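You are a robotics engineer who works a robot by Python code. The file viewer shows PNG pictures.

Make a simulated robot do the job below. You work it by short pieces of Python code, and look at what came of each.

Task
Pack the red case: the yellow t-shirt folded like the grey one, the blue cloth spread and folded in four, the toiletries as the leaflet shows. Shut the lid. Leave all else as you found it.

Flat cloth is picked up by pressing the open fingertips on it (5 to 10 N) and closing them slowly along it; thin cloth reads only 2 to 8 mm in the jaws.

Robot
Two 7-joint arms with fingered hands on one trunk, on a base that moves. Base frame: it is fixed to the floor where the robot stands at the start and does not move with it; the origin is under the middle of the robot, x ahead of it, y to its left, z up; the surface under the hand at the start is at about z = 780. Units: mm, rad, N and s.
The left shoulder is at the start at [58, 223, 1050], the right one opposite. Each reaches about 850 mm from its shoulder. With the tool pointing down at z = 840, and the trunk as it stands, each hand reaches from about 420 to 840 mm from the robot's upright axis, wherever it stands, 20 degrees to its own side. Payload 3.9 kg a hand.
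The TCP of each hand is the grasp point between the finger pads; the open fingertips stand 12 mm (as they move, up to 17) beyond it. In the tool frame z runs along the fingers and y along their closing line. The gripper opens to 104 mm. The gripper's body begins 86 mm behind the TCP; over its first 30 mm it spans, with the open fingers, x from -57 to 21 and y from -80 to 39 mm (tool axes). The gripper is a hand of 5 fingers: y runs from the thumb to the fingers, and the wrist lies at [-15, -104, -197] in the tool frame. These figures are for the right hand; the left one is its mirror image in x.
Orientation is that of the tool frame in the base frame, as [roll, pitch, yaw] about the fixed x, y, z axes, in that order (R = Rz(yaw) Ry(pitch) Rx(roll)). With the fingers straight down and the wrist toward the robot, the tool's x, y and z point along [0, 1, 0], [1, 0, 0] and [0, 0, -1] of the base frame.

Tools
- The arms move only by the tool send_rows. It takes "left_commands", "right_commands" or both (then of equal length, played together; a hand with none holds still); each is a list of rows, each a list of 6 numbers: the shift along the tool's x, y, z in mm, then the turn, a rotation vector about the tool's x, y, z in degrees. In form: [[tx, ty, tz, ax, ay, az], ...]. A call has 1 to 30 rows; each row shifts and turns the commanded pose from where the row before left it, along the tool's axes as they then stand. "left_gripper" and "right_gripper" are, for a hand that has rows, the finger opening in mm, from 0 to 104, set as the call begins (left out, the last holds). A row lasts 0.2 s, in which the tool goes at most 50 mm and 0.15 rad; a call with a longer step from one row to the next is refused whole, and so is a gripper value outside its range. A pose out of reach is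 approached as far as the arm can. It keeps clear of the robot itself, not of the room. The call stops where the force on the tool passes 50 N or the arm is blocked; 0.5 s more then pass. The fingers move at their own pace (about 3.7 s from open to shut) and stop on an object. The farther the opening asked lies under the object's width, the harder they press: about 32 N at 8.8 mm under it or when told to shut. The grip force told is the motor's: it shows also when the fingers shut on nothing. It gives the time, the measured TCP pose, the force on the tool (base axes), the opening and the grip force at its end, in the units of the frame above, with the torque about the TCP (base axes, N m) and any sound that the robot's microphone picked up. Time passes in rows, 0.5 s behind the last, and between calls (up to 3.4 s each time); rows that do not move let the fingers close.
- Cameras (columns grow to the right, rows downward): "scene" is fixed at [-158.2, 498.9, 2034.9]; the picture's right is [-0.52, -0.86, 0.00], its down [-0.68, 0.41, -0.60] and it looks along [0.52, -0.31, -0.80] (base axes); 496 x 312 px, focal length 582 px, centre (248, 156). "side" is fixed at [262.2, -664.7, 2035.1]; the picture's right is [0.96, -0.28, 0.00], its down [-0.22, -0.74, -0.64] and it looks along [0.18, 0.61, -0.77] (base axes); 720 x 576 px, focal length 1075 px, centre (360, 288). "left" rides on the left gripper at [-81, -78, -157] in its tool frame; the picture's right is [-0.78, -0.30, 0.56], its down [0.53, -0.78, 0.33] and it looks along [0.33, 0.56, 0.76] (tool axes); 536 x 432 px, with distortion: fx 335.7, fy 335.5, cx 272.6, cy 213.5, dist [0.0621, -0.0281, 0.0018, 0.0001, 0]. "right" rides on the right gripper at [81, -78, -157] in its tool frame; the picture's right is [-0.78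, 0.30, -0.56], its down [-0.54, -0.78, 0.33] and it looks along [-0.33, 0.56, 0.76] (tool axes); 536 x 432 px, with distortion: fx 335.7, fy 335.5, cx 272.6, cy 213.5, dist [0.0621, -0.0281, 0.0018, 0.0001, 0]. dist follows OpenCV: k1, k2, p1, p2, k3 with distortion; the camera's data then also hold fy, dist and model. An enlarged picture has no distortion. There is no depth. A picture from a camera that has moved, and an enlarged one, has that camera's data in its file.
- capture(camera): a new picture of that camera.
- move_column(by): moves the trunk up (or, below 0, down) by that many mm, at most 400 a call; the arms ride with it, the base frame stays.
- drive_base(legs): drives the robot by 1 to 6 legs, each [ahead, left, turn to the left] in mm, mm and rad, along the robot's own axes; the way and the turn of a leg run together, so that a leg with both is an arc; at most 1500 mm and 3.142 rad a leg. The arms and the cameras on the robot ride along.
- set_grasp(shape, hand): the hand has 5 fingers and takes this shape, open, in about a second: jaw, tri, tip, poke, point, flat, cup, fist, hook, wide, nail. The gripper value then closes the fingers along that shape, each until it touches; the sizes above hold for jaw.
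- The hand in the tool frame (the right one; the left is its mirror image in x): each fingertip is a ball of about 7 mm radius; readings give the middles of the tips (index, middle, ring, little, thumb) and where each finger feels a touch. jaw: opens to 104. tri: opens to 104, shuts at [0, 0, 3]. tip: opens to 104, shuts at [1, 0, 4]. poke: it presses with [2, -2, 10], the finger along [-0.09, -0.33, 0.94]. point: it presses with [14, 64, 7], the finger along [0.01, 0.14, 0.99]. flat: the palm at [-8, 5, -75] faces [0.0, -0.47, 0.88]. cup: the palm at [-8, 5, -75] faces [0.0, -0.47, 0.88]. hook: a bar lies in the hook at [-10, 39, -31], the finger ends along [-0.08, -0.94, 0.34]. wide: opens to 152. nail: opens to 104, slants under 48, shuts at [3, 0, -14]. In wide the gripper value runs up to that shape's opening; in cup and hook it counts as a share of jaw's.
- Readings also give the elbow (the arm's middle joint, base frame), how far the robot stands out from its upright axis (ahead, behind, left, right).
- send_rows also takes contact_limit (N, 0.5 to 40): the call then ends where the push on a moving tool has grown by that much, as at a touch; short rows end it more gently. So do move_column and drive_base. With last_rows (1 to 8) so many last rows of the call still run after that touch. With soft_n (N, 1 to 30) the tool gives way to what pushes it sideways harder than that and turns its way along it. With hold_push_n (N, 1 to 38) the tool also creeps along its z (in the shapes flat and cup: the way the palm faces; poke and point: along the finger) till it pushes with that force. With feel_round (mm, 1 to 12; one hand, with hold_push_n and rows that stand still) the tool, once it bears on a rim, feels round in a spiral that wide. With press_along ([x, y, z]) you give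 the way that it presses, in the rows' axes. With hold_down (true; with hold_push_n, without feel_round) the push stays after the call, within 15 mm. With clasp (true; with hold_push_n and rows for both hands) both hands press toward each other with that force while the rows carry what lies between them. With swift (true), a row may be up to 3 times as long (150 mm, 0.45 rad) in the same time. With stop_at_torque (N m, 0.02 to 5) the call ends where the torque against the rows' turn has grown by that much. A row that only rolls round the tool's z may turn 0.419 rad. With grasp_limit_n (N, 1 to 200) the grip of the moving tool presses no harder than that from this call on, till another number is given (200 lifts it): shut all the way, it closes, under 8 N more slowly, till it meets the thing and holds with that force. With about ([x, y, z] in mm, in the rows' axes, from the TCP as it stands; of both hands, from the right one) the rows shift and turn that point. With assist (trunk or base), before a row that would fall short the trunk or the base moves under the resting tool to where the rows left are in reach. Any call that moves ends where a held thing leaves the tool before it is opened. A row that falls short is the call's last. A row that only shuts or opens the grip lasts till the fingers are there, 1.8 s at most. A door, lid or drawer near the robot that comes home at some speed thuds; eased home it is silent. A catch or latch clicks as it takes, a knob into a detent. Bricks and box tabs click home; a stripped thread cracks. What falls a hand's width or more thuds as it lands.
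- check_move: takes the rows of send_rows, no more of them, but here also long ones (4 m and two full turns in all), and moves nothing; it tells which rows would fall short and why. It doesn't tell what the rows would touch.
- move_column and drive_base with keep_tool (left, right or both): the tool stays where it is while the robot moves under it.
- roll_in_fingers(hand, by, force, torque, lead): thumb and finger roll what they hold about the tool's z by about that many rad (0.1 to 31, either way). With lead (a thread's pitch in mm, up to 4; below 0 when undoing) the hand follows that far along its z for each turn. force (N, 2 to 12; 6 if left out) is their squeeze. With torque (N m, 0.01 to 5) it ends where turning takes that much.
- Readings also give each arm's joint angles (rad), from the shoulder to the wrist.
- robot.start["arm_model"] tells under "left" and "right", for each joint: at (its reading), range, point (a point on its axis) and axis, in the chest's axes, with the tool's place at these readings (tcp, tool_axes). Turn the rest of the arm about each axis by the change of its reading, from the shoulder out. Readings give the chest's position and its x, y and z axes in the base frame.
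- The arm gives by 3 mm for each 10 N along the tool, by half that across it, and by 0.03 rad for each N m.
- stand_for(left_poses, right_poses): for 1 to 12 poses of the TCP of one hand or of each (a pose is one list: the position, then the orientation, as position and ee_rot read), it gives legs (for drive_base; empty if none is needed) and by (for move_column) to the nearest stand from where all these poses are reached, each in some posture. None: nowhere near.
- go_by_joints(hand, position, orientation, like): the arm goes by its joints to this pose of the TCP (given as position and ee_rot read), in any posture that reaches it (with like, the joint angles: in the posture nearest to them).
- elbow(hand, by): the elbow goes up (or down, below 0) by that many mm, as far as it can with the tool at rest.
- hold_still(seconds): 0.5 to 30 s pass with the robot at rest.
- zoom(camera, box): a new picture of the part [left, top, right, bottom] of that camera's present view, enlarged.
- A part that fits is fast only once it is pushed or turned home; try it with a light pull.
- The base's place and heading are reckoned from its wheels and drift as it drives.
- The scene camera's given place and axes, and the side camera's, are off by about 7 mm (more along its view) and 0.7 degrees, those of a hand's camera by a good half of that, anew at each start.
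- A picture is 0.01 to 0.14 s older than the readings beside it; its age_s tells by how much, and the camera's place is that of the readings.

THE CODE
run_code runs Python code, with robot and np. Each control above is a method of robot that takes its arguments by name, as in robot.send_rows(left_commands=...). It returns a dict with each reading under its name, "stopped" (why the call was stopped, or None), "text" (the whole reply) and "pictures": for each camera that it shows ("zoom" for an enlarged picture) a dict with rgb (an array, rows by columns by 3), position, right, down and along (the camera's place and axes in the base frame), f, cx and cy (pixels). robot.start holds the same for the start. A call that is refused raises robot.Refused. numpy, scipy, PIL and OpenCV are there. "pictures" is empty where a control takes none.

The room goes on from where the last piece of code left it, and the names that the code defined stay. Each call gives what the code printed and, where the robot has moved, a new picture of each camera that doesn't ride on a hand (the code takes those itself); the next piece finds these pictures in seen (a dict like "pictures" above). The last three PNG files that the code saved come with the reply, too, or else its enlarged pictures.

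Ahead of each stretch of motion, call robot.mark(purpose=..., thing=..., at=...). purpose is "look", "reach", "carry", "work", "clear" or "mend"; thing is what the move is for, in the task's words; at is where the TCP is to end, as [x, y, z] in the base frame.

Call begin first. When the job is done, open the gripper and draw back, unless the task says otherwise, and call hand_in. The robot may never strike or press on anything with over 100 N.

Request:
begin()

```text
The code runs in /workdir/runs/start0.
t: 0.0
left_position: [523.3, 136.3, 1065.7]
left_ee_rot: [-3.14, 0.0, 1.571]
left_ft_force: [0.0, 0.0, 0.0]
left_ft_torque: [0.0, 0.0, 0.0]
left_finger_gap: 103.7
left_gripper_force: 0.0
left_shape: jaw
left_fingertips: [[-5.9, 58.1, 2.7], [11.2, 58.8, 3.4], [27.8, 59.7, 0.4], [42.7, 56.7, -19.5], [-0.2, -59.2, 1.9]]
left_joint angles: [2.065, 0.66, -1.29, 1.798, 1.342, -1.703, 1.087]
left_elbow: [313.0, 409.0, 1142.0]
right_position: [503.5, -341.6, 1129.2]
right_ee_rot: [-3.14, -0.002, 1.571]
right_ft_force: [0.0, 0.0, 0.0]
right_ft_torque: [0.0, 0.0, 0.0]
right_finger_gap: 103.7
right_gripper_force: 0.0
right_shape: jaw
right_fingertips: [[5.2, 57.3, 3.8], [-11.0, 58.5, 4.1], [-27.9, 59.0, 0.6], [-43.0, 56.4, -18.1], [0.5, -58.7, 1.3]]
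right_joint angles: [2.313, 1.072, -1.415, 1.646, -1.599, 1.665, -2.573]
right_elbow: [203.0, -501.0, 1147.0]
trunk travel left (down, up): [-174.0, 217.0]
robot x, y, heading: [1.0, 2.2, 0.003]
stands out: [600.0, 420.0, 480.0, 570.0]
chest position: [20.6, -0.9, 1055.9]
chest axes: [[0.9855, 0.0001, -0.1695], [0.0, 1.0, 0.0008], [0.1695, -0.0008, 0.9855]]
at 0 s; pictures: scene, side
```

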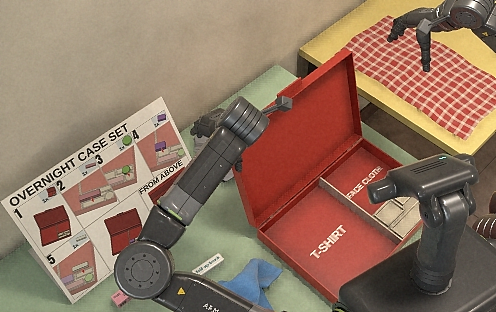

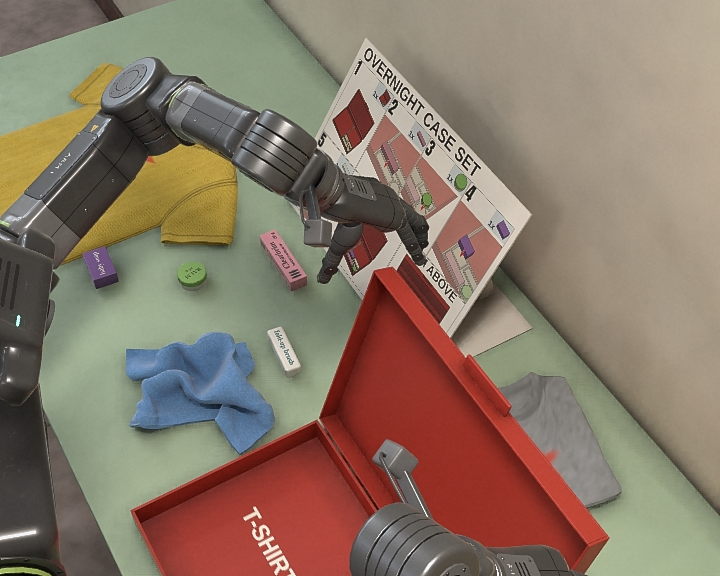

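```python
from PIL import Image
import cv2
print(robot.start.keys())
def save(p,name,scale=1):
    im=Image.fromarray(p['rgb'])
    if scale!=1: im=im.resize((int(im.width*scale),int(im.height*scale)),Image.LANCZOS)
    im.save(name)
P={}
for c in ['left','right','scene','side']:
    r=robot.capture(camera=c)
    P[c]=r['pictures'][c]
    print(c,{k:v for k,v in P[c].items() if k!='rgb'})
save(P['left'],'l.png',1.7);save(P['right'],'r.png',1.7);save(P['scene'],'s.png',2.5)
print(robot.start['arm_model'])
```

```text
dict_keys(['stopped', 'text', 't', 'left_position', 'left_ee_rot', 'left_ft_force', 'left_ft_torque', 'left_finger_gap', 'left_gripper_force', 'left_shape', 'left_fingertips', 'left_joint angles', 'left_elbow', 'right_position', 'right_ee_rot', 'right_ft_force', 'right_ft_torque', 'right_finger_gap', 'right_gripper_force', 'right_shape', 'right_fingertips', 'right_joint angles', 'right_elbow', 'trunk travel left (down, up)', 'robot x, y, heading', 'stands out', 'chest position', 'chest axes', 'pictures', 'arm_model'])
left {'position': array([ 447.6,   53.7, 1221.9]), 'right': array([-0.2971, -0.7755, -0.557 ]), 'down': array([-0.7787,  0.5345, -0.3288]), 'along': array([ 0.5526,  0.336 , -0.7627]), 'f': 335.7, 'cx': 272.6, 'cy': 213.5, 'fy': 335.5, 'dist': array([ 0.0621, -0.0281,  0.0018,  0.0001,  0.    ]), 'model': 'radial', 'age_s': 0.115}
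right {'position': array([ 424.7, -260.2, 1286.5]), 'right': array([ 0.2989, -0.7767,  0.5544]), 'down': array([-0.7772, -0.5352, -0.3309]), 'along': array([ 0.5536, -0.3319, -0.7638]), 'f': 335.7, 'cx': 272.6, 'cy': 213.5, 'fy': 335.5, 'dist': array([ 0.0621, -0.0281,  0.0018,  0.0001,  0.    ]), 'model': 'radial', 'age_s': 0.12}
scene {'position': array([-158.2,  498.9, 2034.9]), 'right': array([-0.515 , -0.8572,  0.    ]), 'down': array([-0.6843,  0.4111, -0.6023]), 'along': array([ 0.5163, -0.3102, -0.7983]), 'f': 582.2, 'cx': 248.0, 'cy': 156.0, 'age_s': 0.12}
side {'position': array([ 262.2, -664.7, 2035.1]), 'right': array([ 0.9587, -0.2843,  0.    ]), 'down': array([-0.2193, -0.7397, -0.6362]), 'along': array([ 0.1808,  0.6099, -0.7716]), 'f': 1074.8, 'cx': 360.0, 'cy': 288.0, 'age_s': 0.102}
{'left': {'at': [2.0649, 0.66061, -1.2898, 1.79751, 1.34216, -1.70292, 1.08664], 'range': [[-1.15192, 2.96706], [-0.40143, 2.56563], [-2.56563, 2.56563], [0.03491, 2.51327], [-2.86234, 2.86234], [-2.00713, 2.00713], [-3.00197, 3.00197]], 'point': [[38.0, 154.4, 0.3], [38.0, 223.9, 0.2], [106.2, 284.2, 37.1], [273.2, 409.8, 133.6], [309.8, 333.5, 184.7], [355.2, 153.2, 272.6], [395.2, 153.2, 234.9]], 'axis': [[-0.0001, -1.0, 0.0008], [-0.4759, 0.0008, 0.8795], [-0.6946, -0.6138, -0.3753], [0.6069, -0.2197, -0.7638], [-0.2204, 0.8768, -0.4274], [-0.6062, -0.4664, -0.6443], [-0.7285, 0.0006, 0.685]], 'slides': [False, False, False, False, False, False, False], 'tcp': [491.5, 138.1, 95.9], 'tool_axes': [[-0.0002, 1.0, -0.0011], [0.9855, 0.0004, 0.1696], [0.1696, -0.001, -0.9855]]}, 'right': {'at': [2.31239, 1.07216, -1.41459, 1.64585, -1.59855, 1.66487, -2.57244], 'range': [[-1.15192, 2.96706], [-0.40143, 2.56563], [-2.56563, 2.56563], [0.03491, 2.51327], [-2.86234, 2.86234], [-2.00713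, 2.00713], [-3.00197, 3.00197]], 'point': [[37.9, -152.7, 0.5], [37.9, -222.2, 0.6], [72.5, -308.5, 32.4], [163.9, -500.4, 120.9], [220.6, -465.2, 193.7], [324.6, -354.7, 332.5], [364.6, -354.7, 294.8]], 'axis': [[-0.0001, -1.0, 0.0008], [0.6769, -0.0007, -0.7361], [0.3519, -0.878, 0.3244], [-0.7692, -0.0737, 0.6348], [0.5056, 0.5374, 0.675], [-0.3694, 0.8418, -0.3935], [0.7288, -0.0003, -0.6848]], 'slides': [False, False, False, False, False, False, False], 'tcp': [461.0, -339.8, 155.9], 'tool_axes': [[-0.0004, 1.0, -0.0009], [0.9855, 0.0006, 0.1699], [0.1699, -0.0008, -0.9855]]}}
at 0 s; pictures: l.png, r.png, s.png
```

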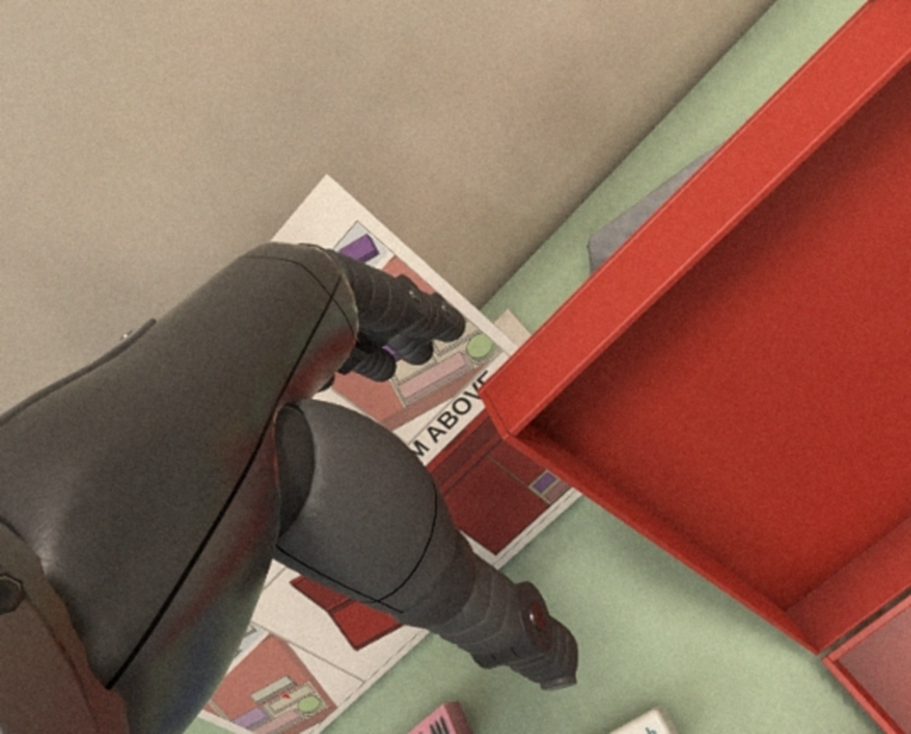

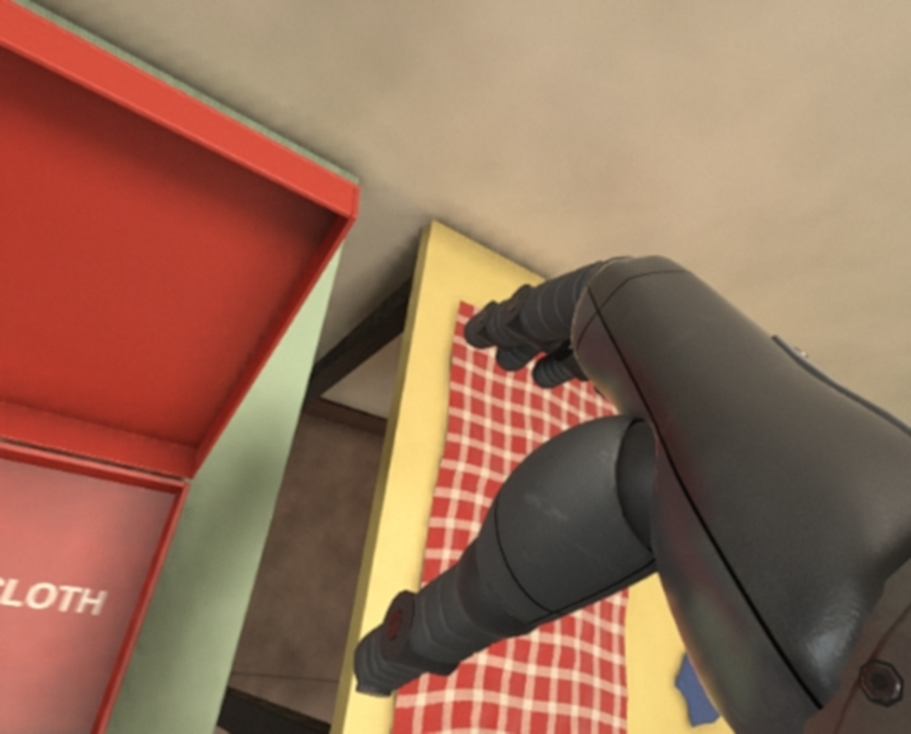

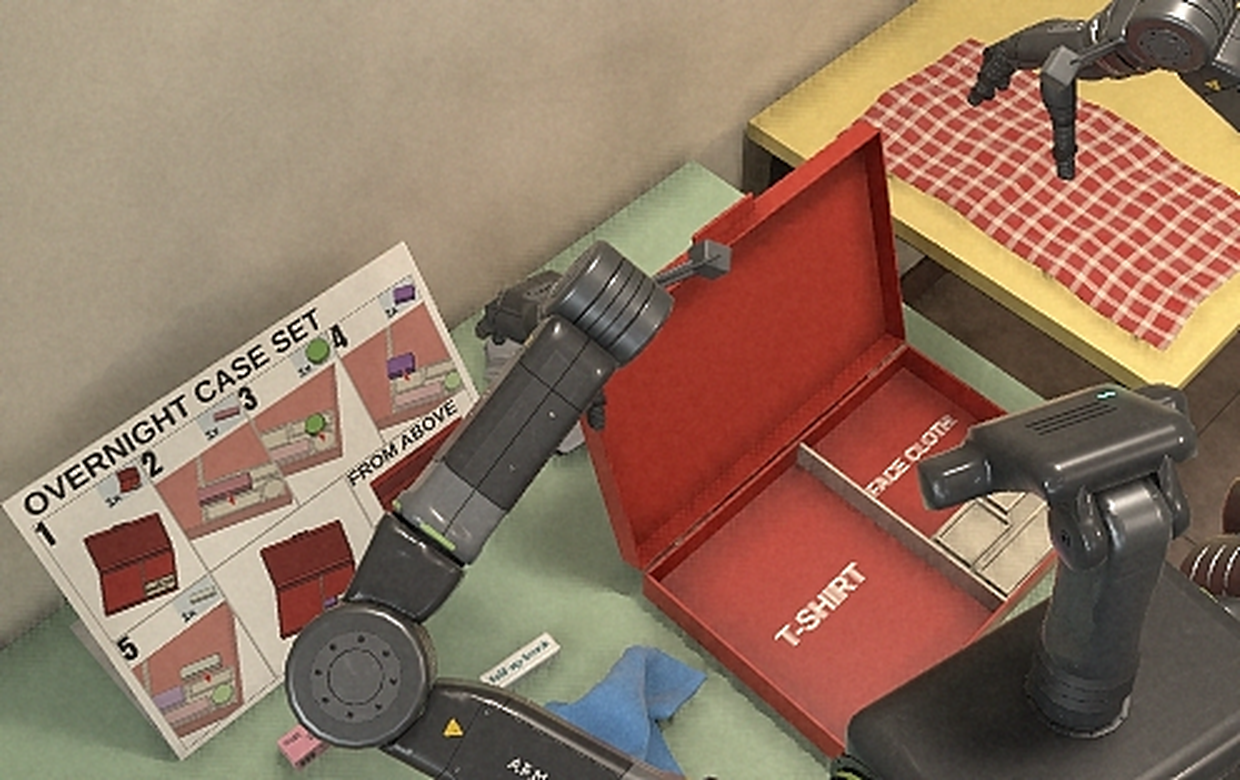

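```python
def zoom(cam,box,name=None):
    r=robot.zoom(camera=cam,box=box)
    p=r['pictures']['zoom']
    if name: save(p,name)
    return p
p=zoom('scene',[0,90,200,312],'a.png');print(p['rgb'].shape,{k:v for k,v in p.items() if k!='rgb'})
p=zoom('side',[300,30,540,330],'b.png');print(p['rgb'].shape)
p=zoom('scene',[310,130,440,260],'c.png');print(p['rgb'].shape)
```

```text
(312, 496, 3) {'position': array([-158.2,  498.9, 2034.9]), 'right': array([-0.515 , -0.8572,  0.    ]), 'down': array([-0.6843,  0.4111, -0.6023]), 'along': array([ 0.5163, -0.3102, -0.7983]), 'f': 818.2, 'cx': 348.5, 'cy': 92.8, 'age_s': 0.12}
(576, 720, 3)
(312, 496, 3)
at 0 s; pictures: a.png, b.png, c.png
```

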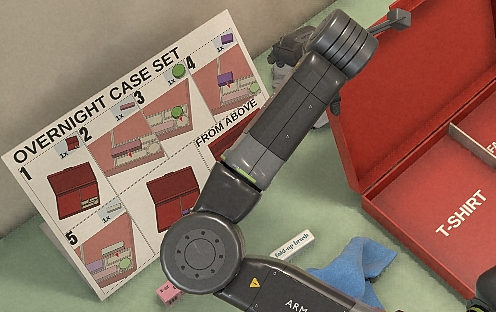

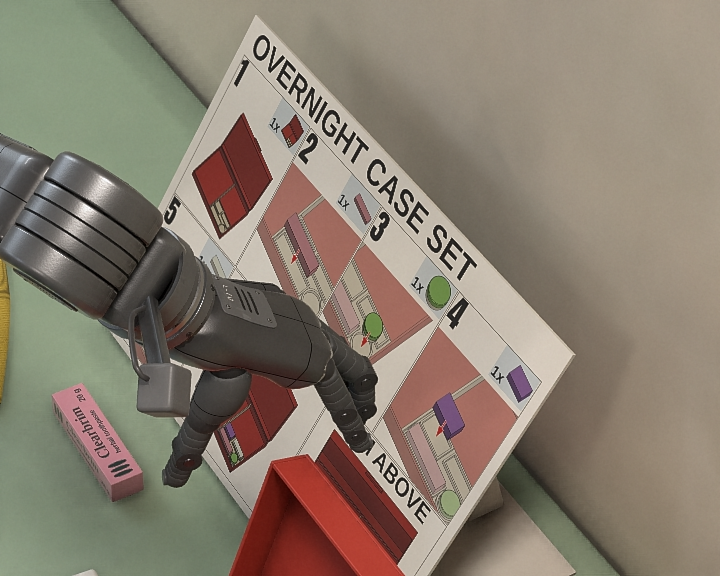

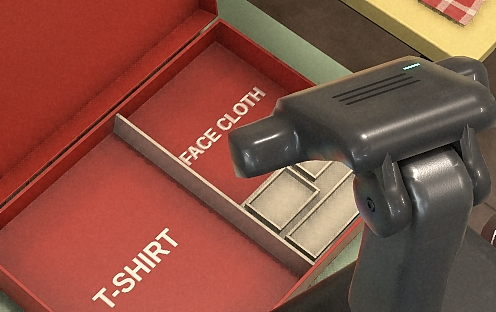

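```python
def mosaic(ps,cols,name,scale=1):
    ims=[p['rgb'] if isinstance(p,dict) else p for p in ps]
    h=max(i.shape[0] for i in ims);w=max(i.shape[1] for i in ims)
    rows=(len(ims)+cols-1)//cols
    M=np.zeros((rows*h,cols*w,3),np.uint8)
    for k,i in enumerate(ims):
        M[(k//cols)*h:(k//cols)*h+i.shape[0],(k%cols)*w:(k%cols)*w+i.shape[1]]=i
    im=Image.fromarray(M)
    if scale!=1: im=im.resize((int(im.width*scale),int(im.height*scale)),Image.LANCZOS)
    im.save(name)
def zc(cam,u,v,k=6):
    W,H={'scene':(496,312),'side':(720,576)}.get(cam,(536,432))
    w,h=W/k,H/k
    l=min(max(u-w/2,0),W-w);t=min(max(v-h/2,0),H-h)
    return zoom(cam,[l,t,l+w,t+h])
mosaic([zc('scene',90,190),zc('scene',125,165),zc('scene',165,145),zc('scene',75,270)],2,'a.png',1.5)
mosaic([zc('scene',50,220),zc('scene',125,228),zc('scene',170,180),zc('scene',395,210)],2,'b.png',1.5)
mosaic([zc('side',400,160),zc('side',470,255),zc('side',360,250),zc('side',430,290)],2,'c.png',1)
```

```text
at 0 s; pictures: a.png, b.png, c.png
```

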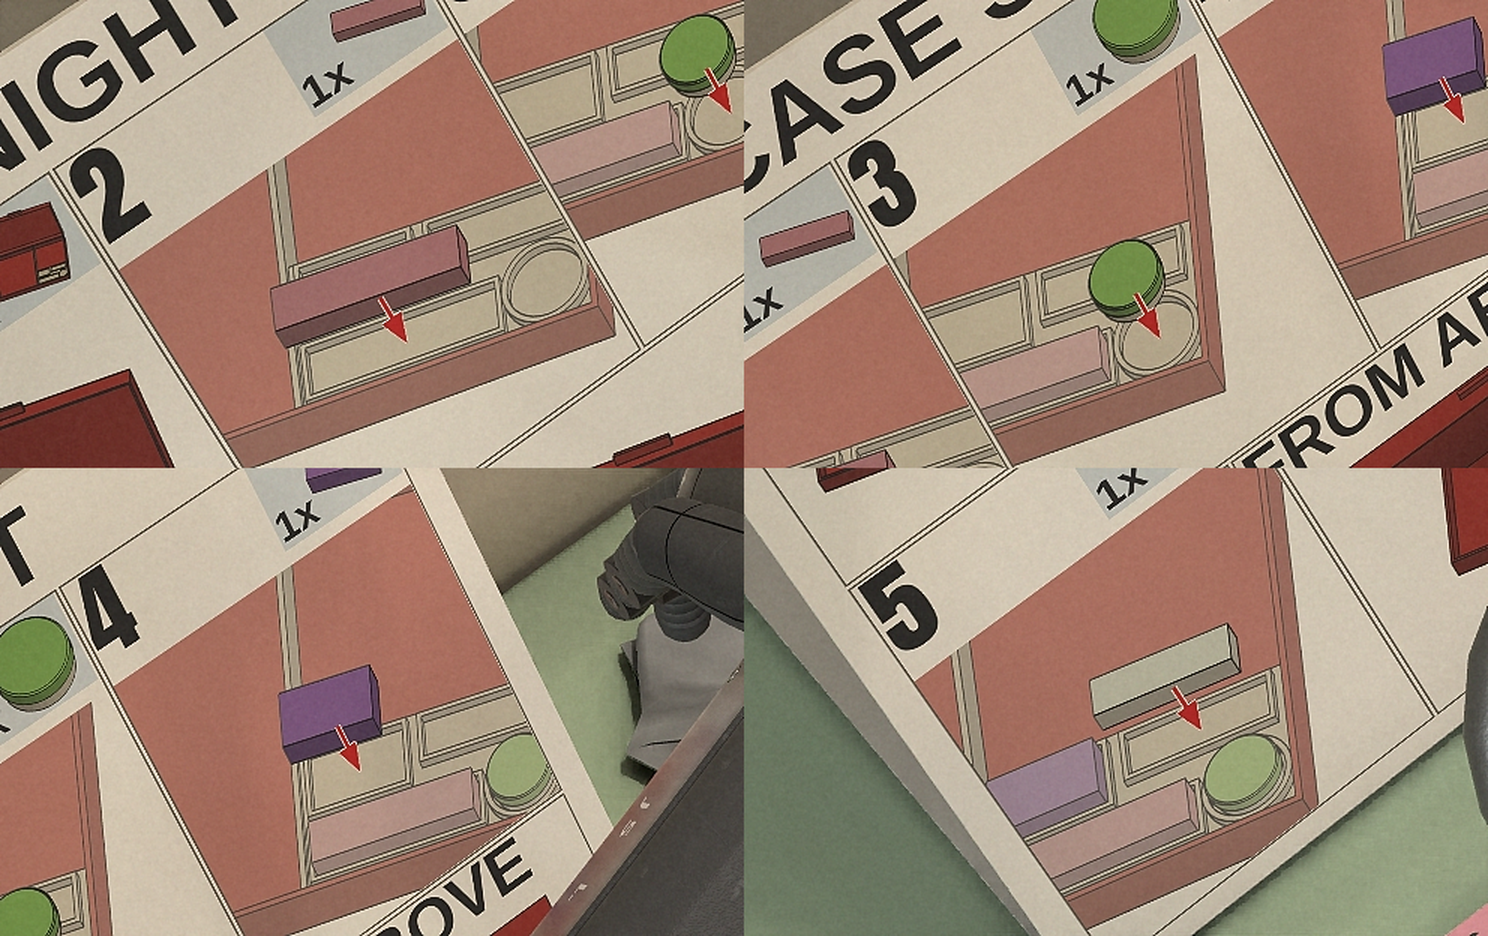

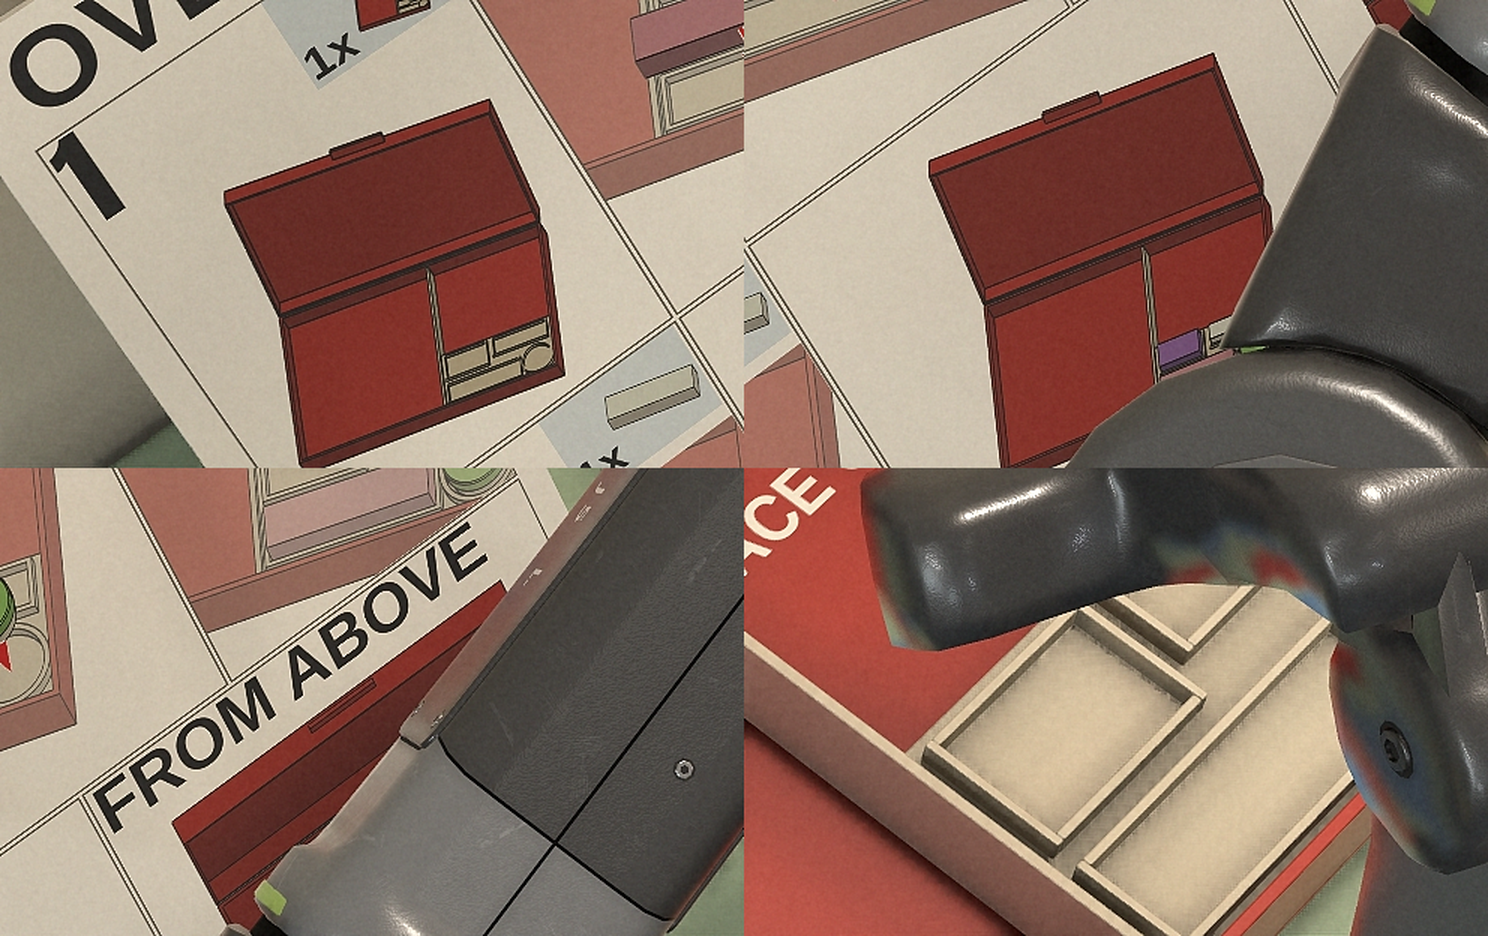

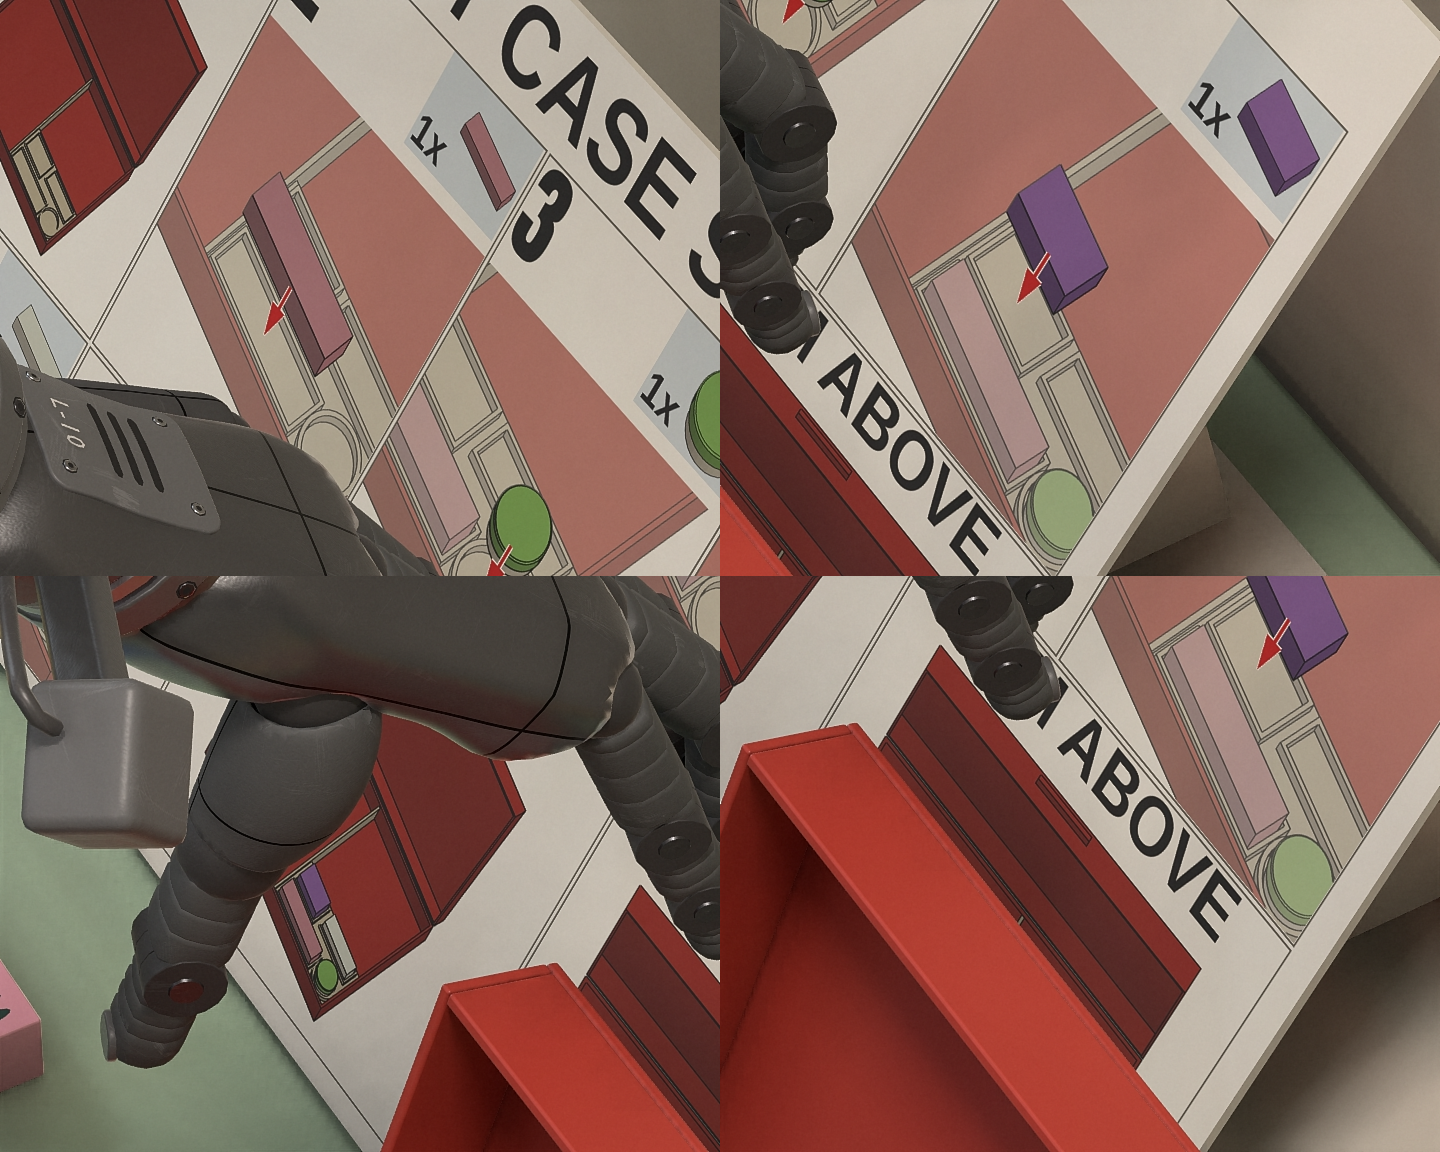

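```python
mosaic([zc('side',550,440,3.5),zc('side',120,160,2.4),zc('side',200,390,3.5),zc('side',190,290,2.8)],2,'a.png',1)
mosaic([zc('scene',215,150,4),zc('scene',255,280,4)],2,'b.png',1.5)
save(P['side'],'c.png',2)
```

```text
at 0 s; pictures: a.png, b.png, c.png
```

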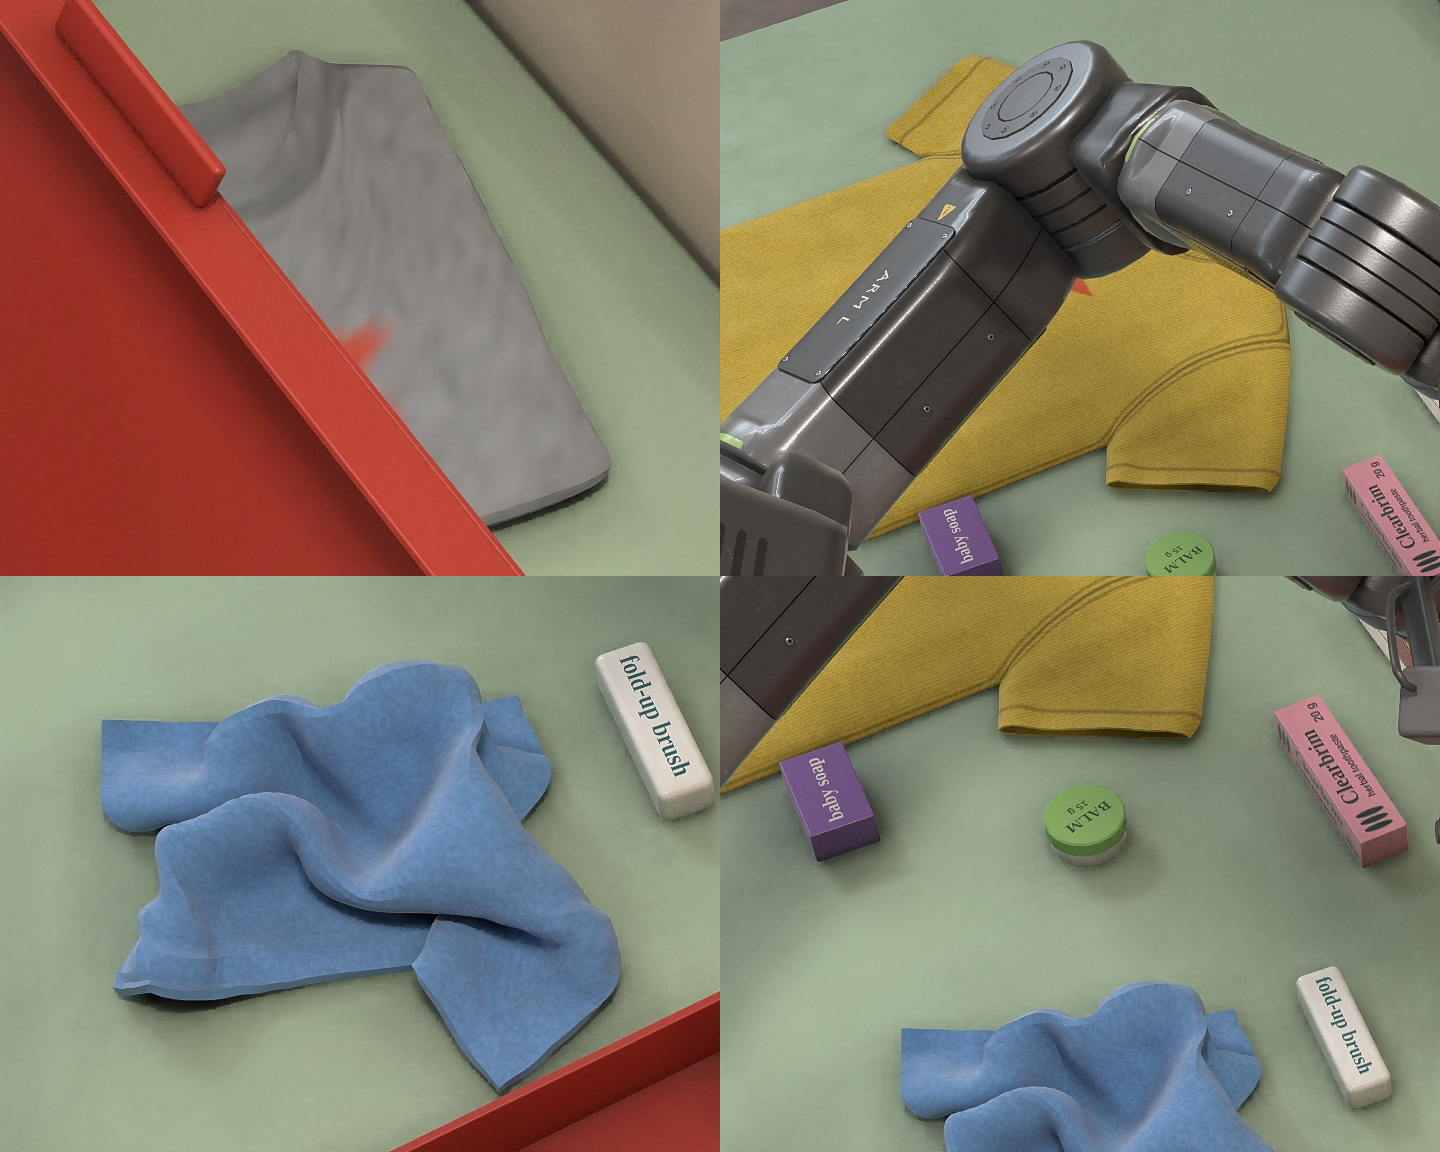

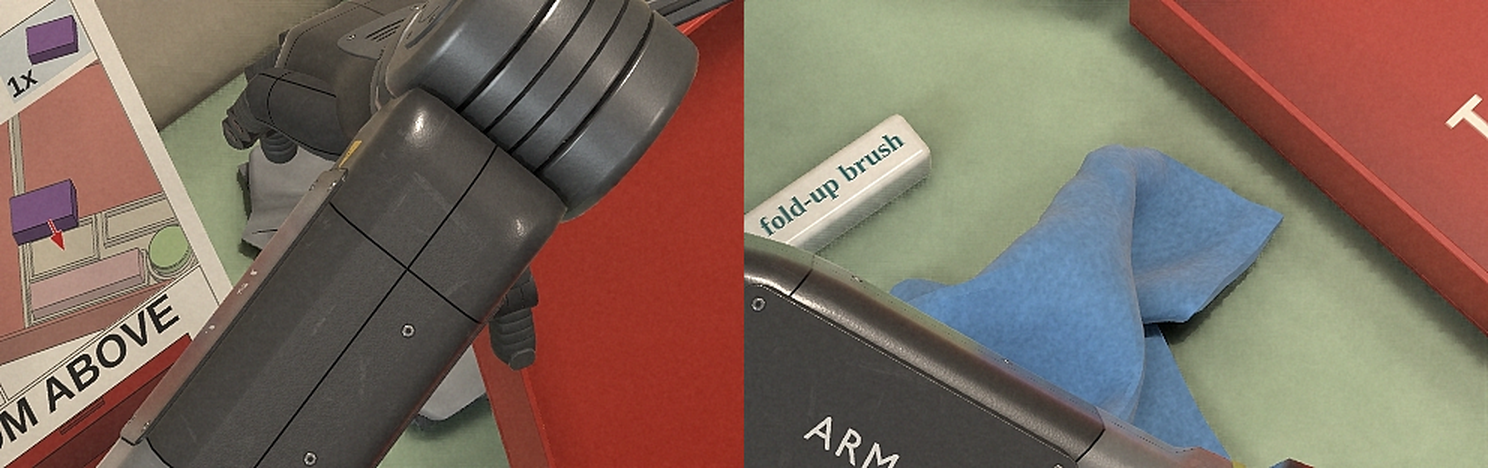

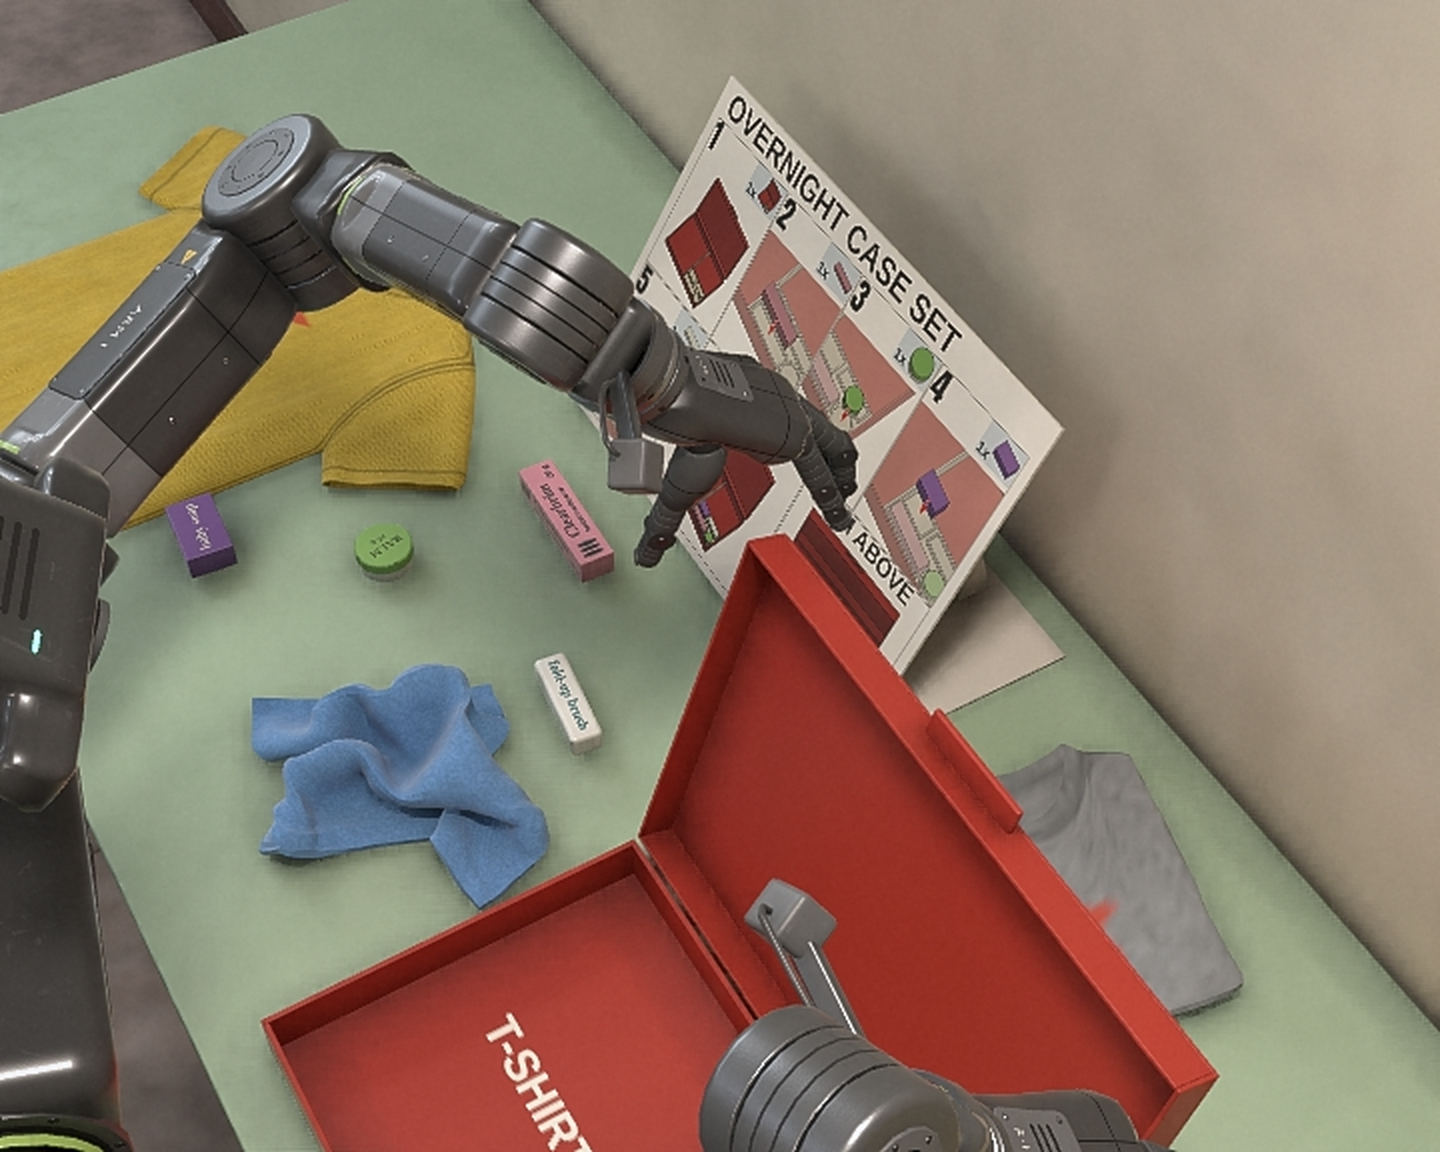

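```python
from scipy.spatial.transform import Rotation as Rot
from PIL import ImageDraw
np.set_printoptions(precision=1,suppress=True,linewidth=160)
def camR(p):
    R=np.array([p['right'],p['down'],p['along']],float)
    return R
def proj(p,X):
    X=np.asarray(X,float)
    c=(X-p['position'])@camR(p).T
    x=c[...,0]/c[...,2];y=c[...,1]/c[...,2]
    if 'dist' in p and p['dist'] is not None:
        k1,k2,p1,p2,k3=p['dist'];r2=x*x+y*y
        rad=1+k1*r2+k2*r2**2+k3*r2**3
        x,y=x*rad+2*p1*x*y+p2*(r2+2*x*x),y*rad+p1*(r2+2*y*y)+2*p2*x*y
        bad=(r2>1.6)|(c[...,2]<=0)
        x=np.where(bad,-9,x)
    return np.stack([p['f']*x+p['cx'],p.get('fy',p['f'])*y+p['cy']],-1)
def ray(p,u,v):
    x=(u-p['cx'])/p['f'];y=(v-p['cy'])/p.get('fy',p['f'])
    if 'dist' in p and p['dist'] is not None:
        K=np.array([[p['f'],0,p['cx']],[0,p['fy'],p['cy']],[0,0,1]])
        x,y=cv2.undistortPoints(np.array([[[u,v]]],float),K,np.array(p['dist']))[0,0]
    d=np.array([x,y,1])@camR(p)
    return d/np.linalg.norm(d)
def hit(p,u,v,z=780):
    d=ray(p,u,v);o=np.array(p['position'])
    return o+d*(z-o[2])/d[2]
def tri(*obs):
    A=np.zeros((3,3));b=np.zeros(3)
    for p,u,v in obs:
        d=ray(p,u,v);M=np.eye(3)-np.outer(d,d);A+=M;b+=M@p['position']
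    X=np.linalg.solve(A,b)
    res=[float(np.linalg.norm(np.cross(X-p['position'],ray(p,u,v)))) for p,u,v in obs]
    return X,np.round(res,1)
def ortho(ps,x0,x1,y0,y1,z=780,s=1.0,name=None,grid=50):
    # picture: up = +x, left = +y
    if isinstance(ps,dict): ps=[ps]
    H=int((x1-x0)*s);W=int((y1-y0)*s)
    xs=x1-(np.arange(H)+.5)/s;ys=y1-(np.arange(W)+.5)/s
    X=np.stack([*np.meshgrid(xs,ys,indexing='ij'),np.full((H,W),z)],-1)
    out=np.zeros((H,W,3),np.uint8)
    for p in ps:
        uv=(proj(p,X)-0.5).astype(np.float32)
        im=cv2.remap(p['rgb'],uv[...,0],uv[...,1],cv2.INTER_CUBIC)
        h,w=p['rgb'].shape[:2]
        m=(uv[...,0]>=0)&(uv[...,0]<w-1)&(uv[...,1]>=0)&(uv[...,1]<h-1)
        out[m]=im[m]
    im=Image.fromarray(out)
    if grid:
        d=ImageDraw.Draw(im,'RGBA')
        for x in np.arange(np.ceil(x0/grid)*grid,x1,grid):
            d.line([(0,(x1-x)*s),(W,(x1-x)*s)],fill=(255,255,255,70));d.text((2,(x1-x)*s-11),str(int(x)),fill=(0,255,255,255))
        for y in np.arange(np.ceil(y0/grid)*grid,y1,grid):
            d.line([((y1-y)*s,0),((y1-y)*s,H)],fill=(255,255,255,70));d.text(((y1-y)*s+2,2),str(int(y)),fill=(0,255,255,255))
    if name: im.save(name)
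    return np.array(im)
ortho(P['side'],0,1000,-400,1200,780,1,'a.png',100)
ortho(P['scene'],0,1000,-400,1200,780,1,'b.png',100);
```

```text
at 0 s; pictures: a.png, b.png
```

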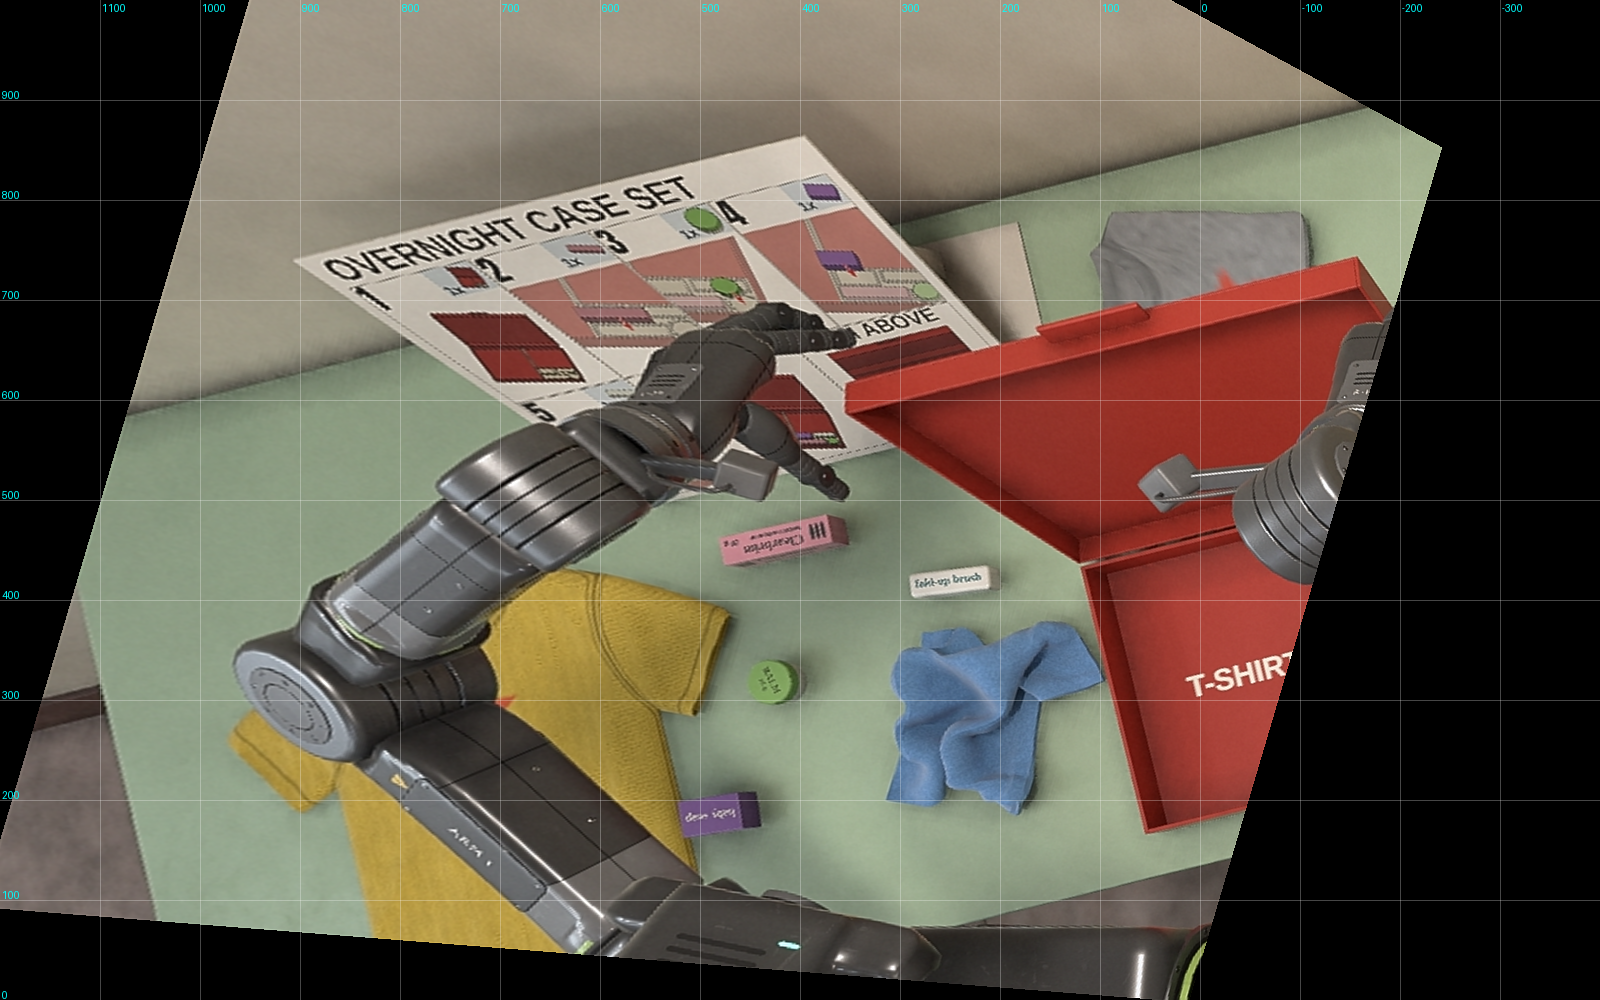

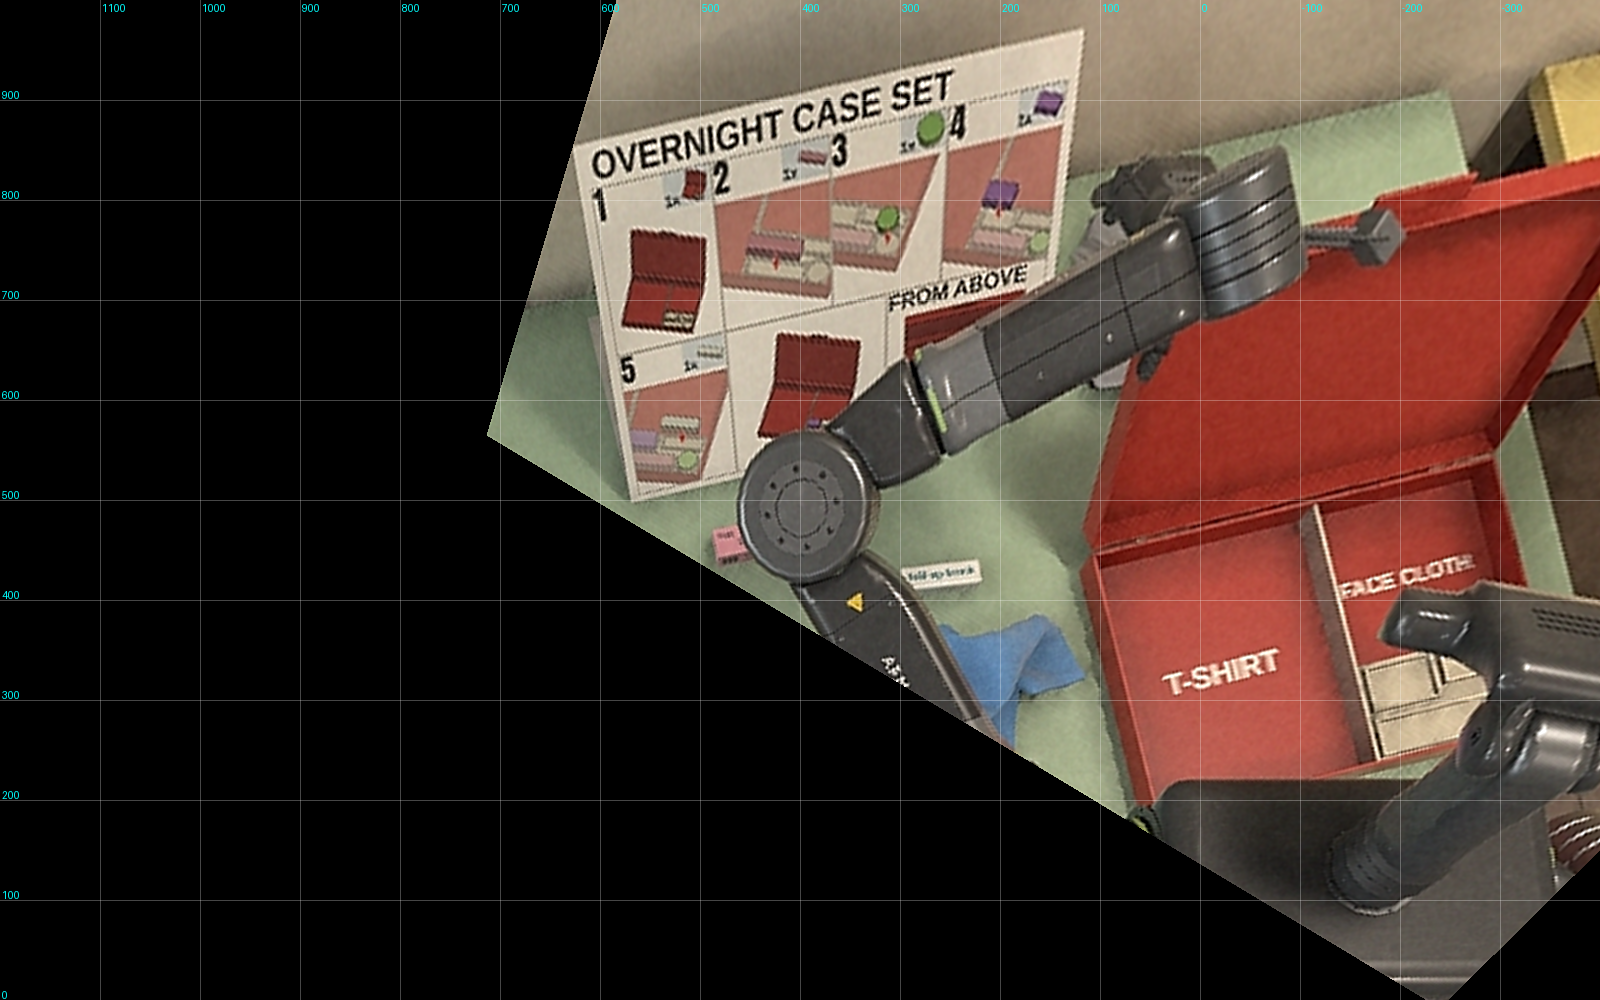

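```python
S=dict(robot.start)
def pose(h,s=None):
    s=s or S
    return np.array(s[h+'_position'],float),Rot.from_euler('xyz',s[h+'_ee_rot']).as_matrix()
def tips(h,s=None):
    s=s or S
    p,R=pose(h,s)
    return p+np.array(s[h+'_fingertips'])@R.T
def draw(p,pts,col=(0,255,255),r=3,lines=False,base=None):
    im=Image.fromarray(p['rgb'] if base is None else base);d=ImageDraw.Draw(im)
    uv=proj(p,np.array(pts))
    for u,v in uv: d.ellipse([u-r,v-r,u+r,v+r],outline=col)
    if lines: d.line([tuple(x) for x in uv]+[tuple(uv[0])],fill=col)
    return np.array(im)
def zat(cam,X,k=6):
    p=robot.capture(camera=cam)['pictures'][cam]
    u,v=proj(p,X);return zc(cam,u,v,k)
Z0={}
Z0['sideL']=zat('side',tips('left').mean(0),6)
Z0['sceneL']=zat('scene',tips('left').mean(0),4)
Z0['sceneR']=zat('scene',tips('right').mean(0),6)
mosaic([draw(Z0['sideL'],tips('left'))],1,'a.png',1.5)
mosaic([draw(Z0['sceneL'],tips('left')),draw(Z0['sceneR'],tips('right'))],2,'b.png',1.5)
mosaic([draw(P['left'],tips('left')),draw(P['right'],tips('right'))],2,'c.png',1.5)
# lid corners
print(tri((P['side'],375.5,270),(P['scene'],232.5,168)))
print(tri((P['side'],607,539),(P['scene'],352,52)))
print('leaflet top right',tri((P['side'],531,215),(P['scene'],161,97)))
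print('leaflet top left',tri((P['side'],366,38),(P['scene'],0.5,201)))
print('hinge left',tri((P['side'],320,419),(P['scene'],256,228)))
```

```text
(array([ 510.1,  150.9, 1016.9]), array([18., 18.]))
(array([ 631. , -268.8, 1047.5]), array([6.6, 6.6]))
leaflet top right (array([ 748.4,  191.5, 1022.9]), array([2.2, 2.2]))
leaflet top left (array([ 649.4,  599.9, 1028.2]), array([4.4, 4.4]))
hinge left (array([439.8, 112.5, 794.9]), array([5., 5.]))
at 0 s; pictures: a.png, b.png, c.png
```

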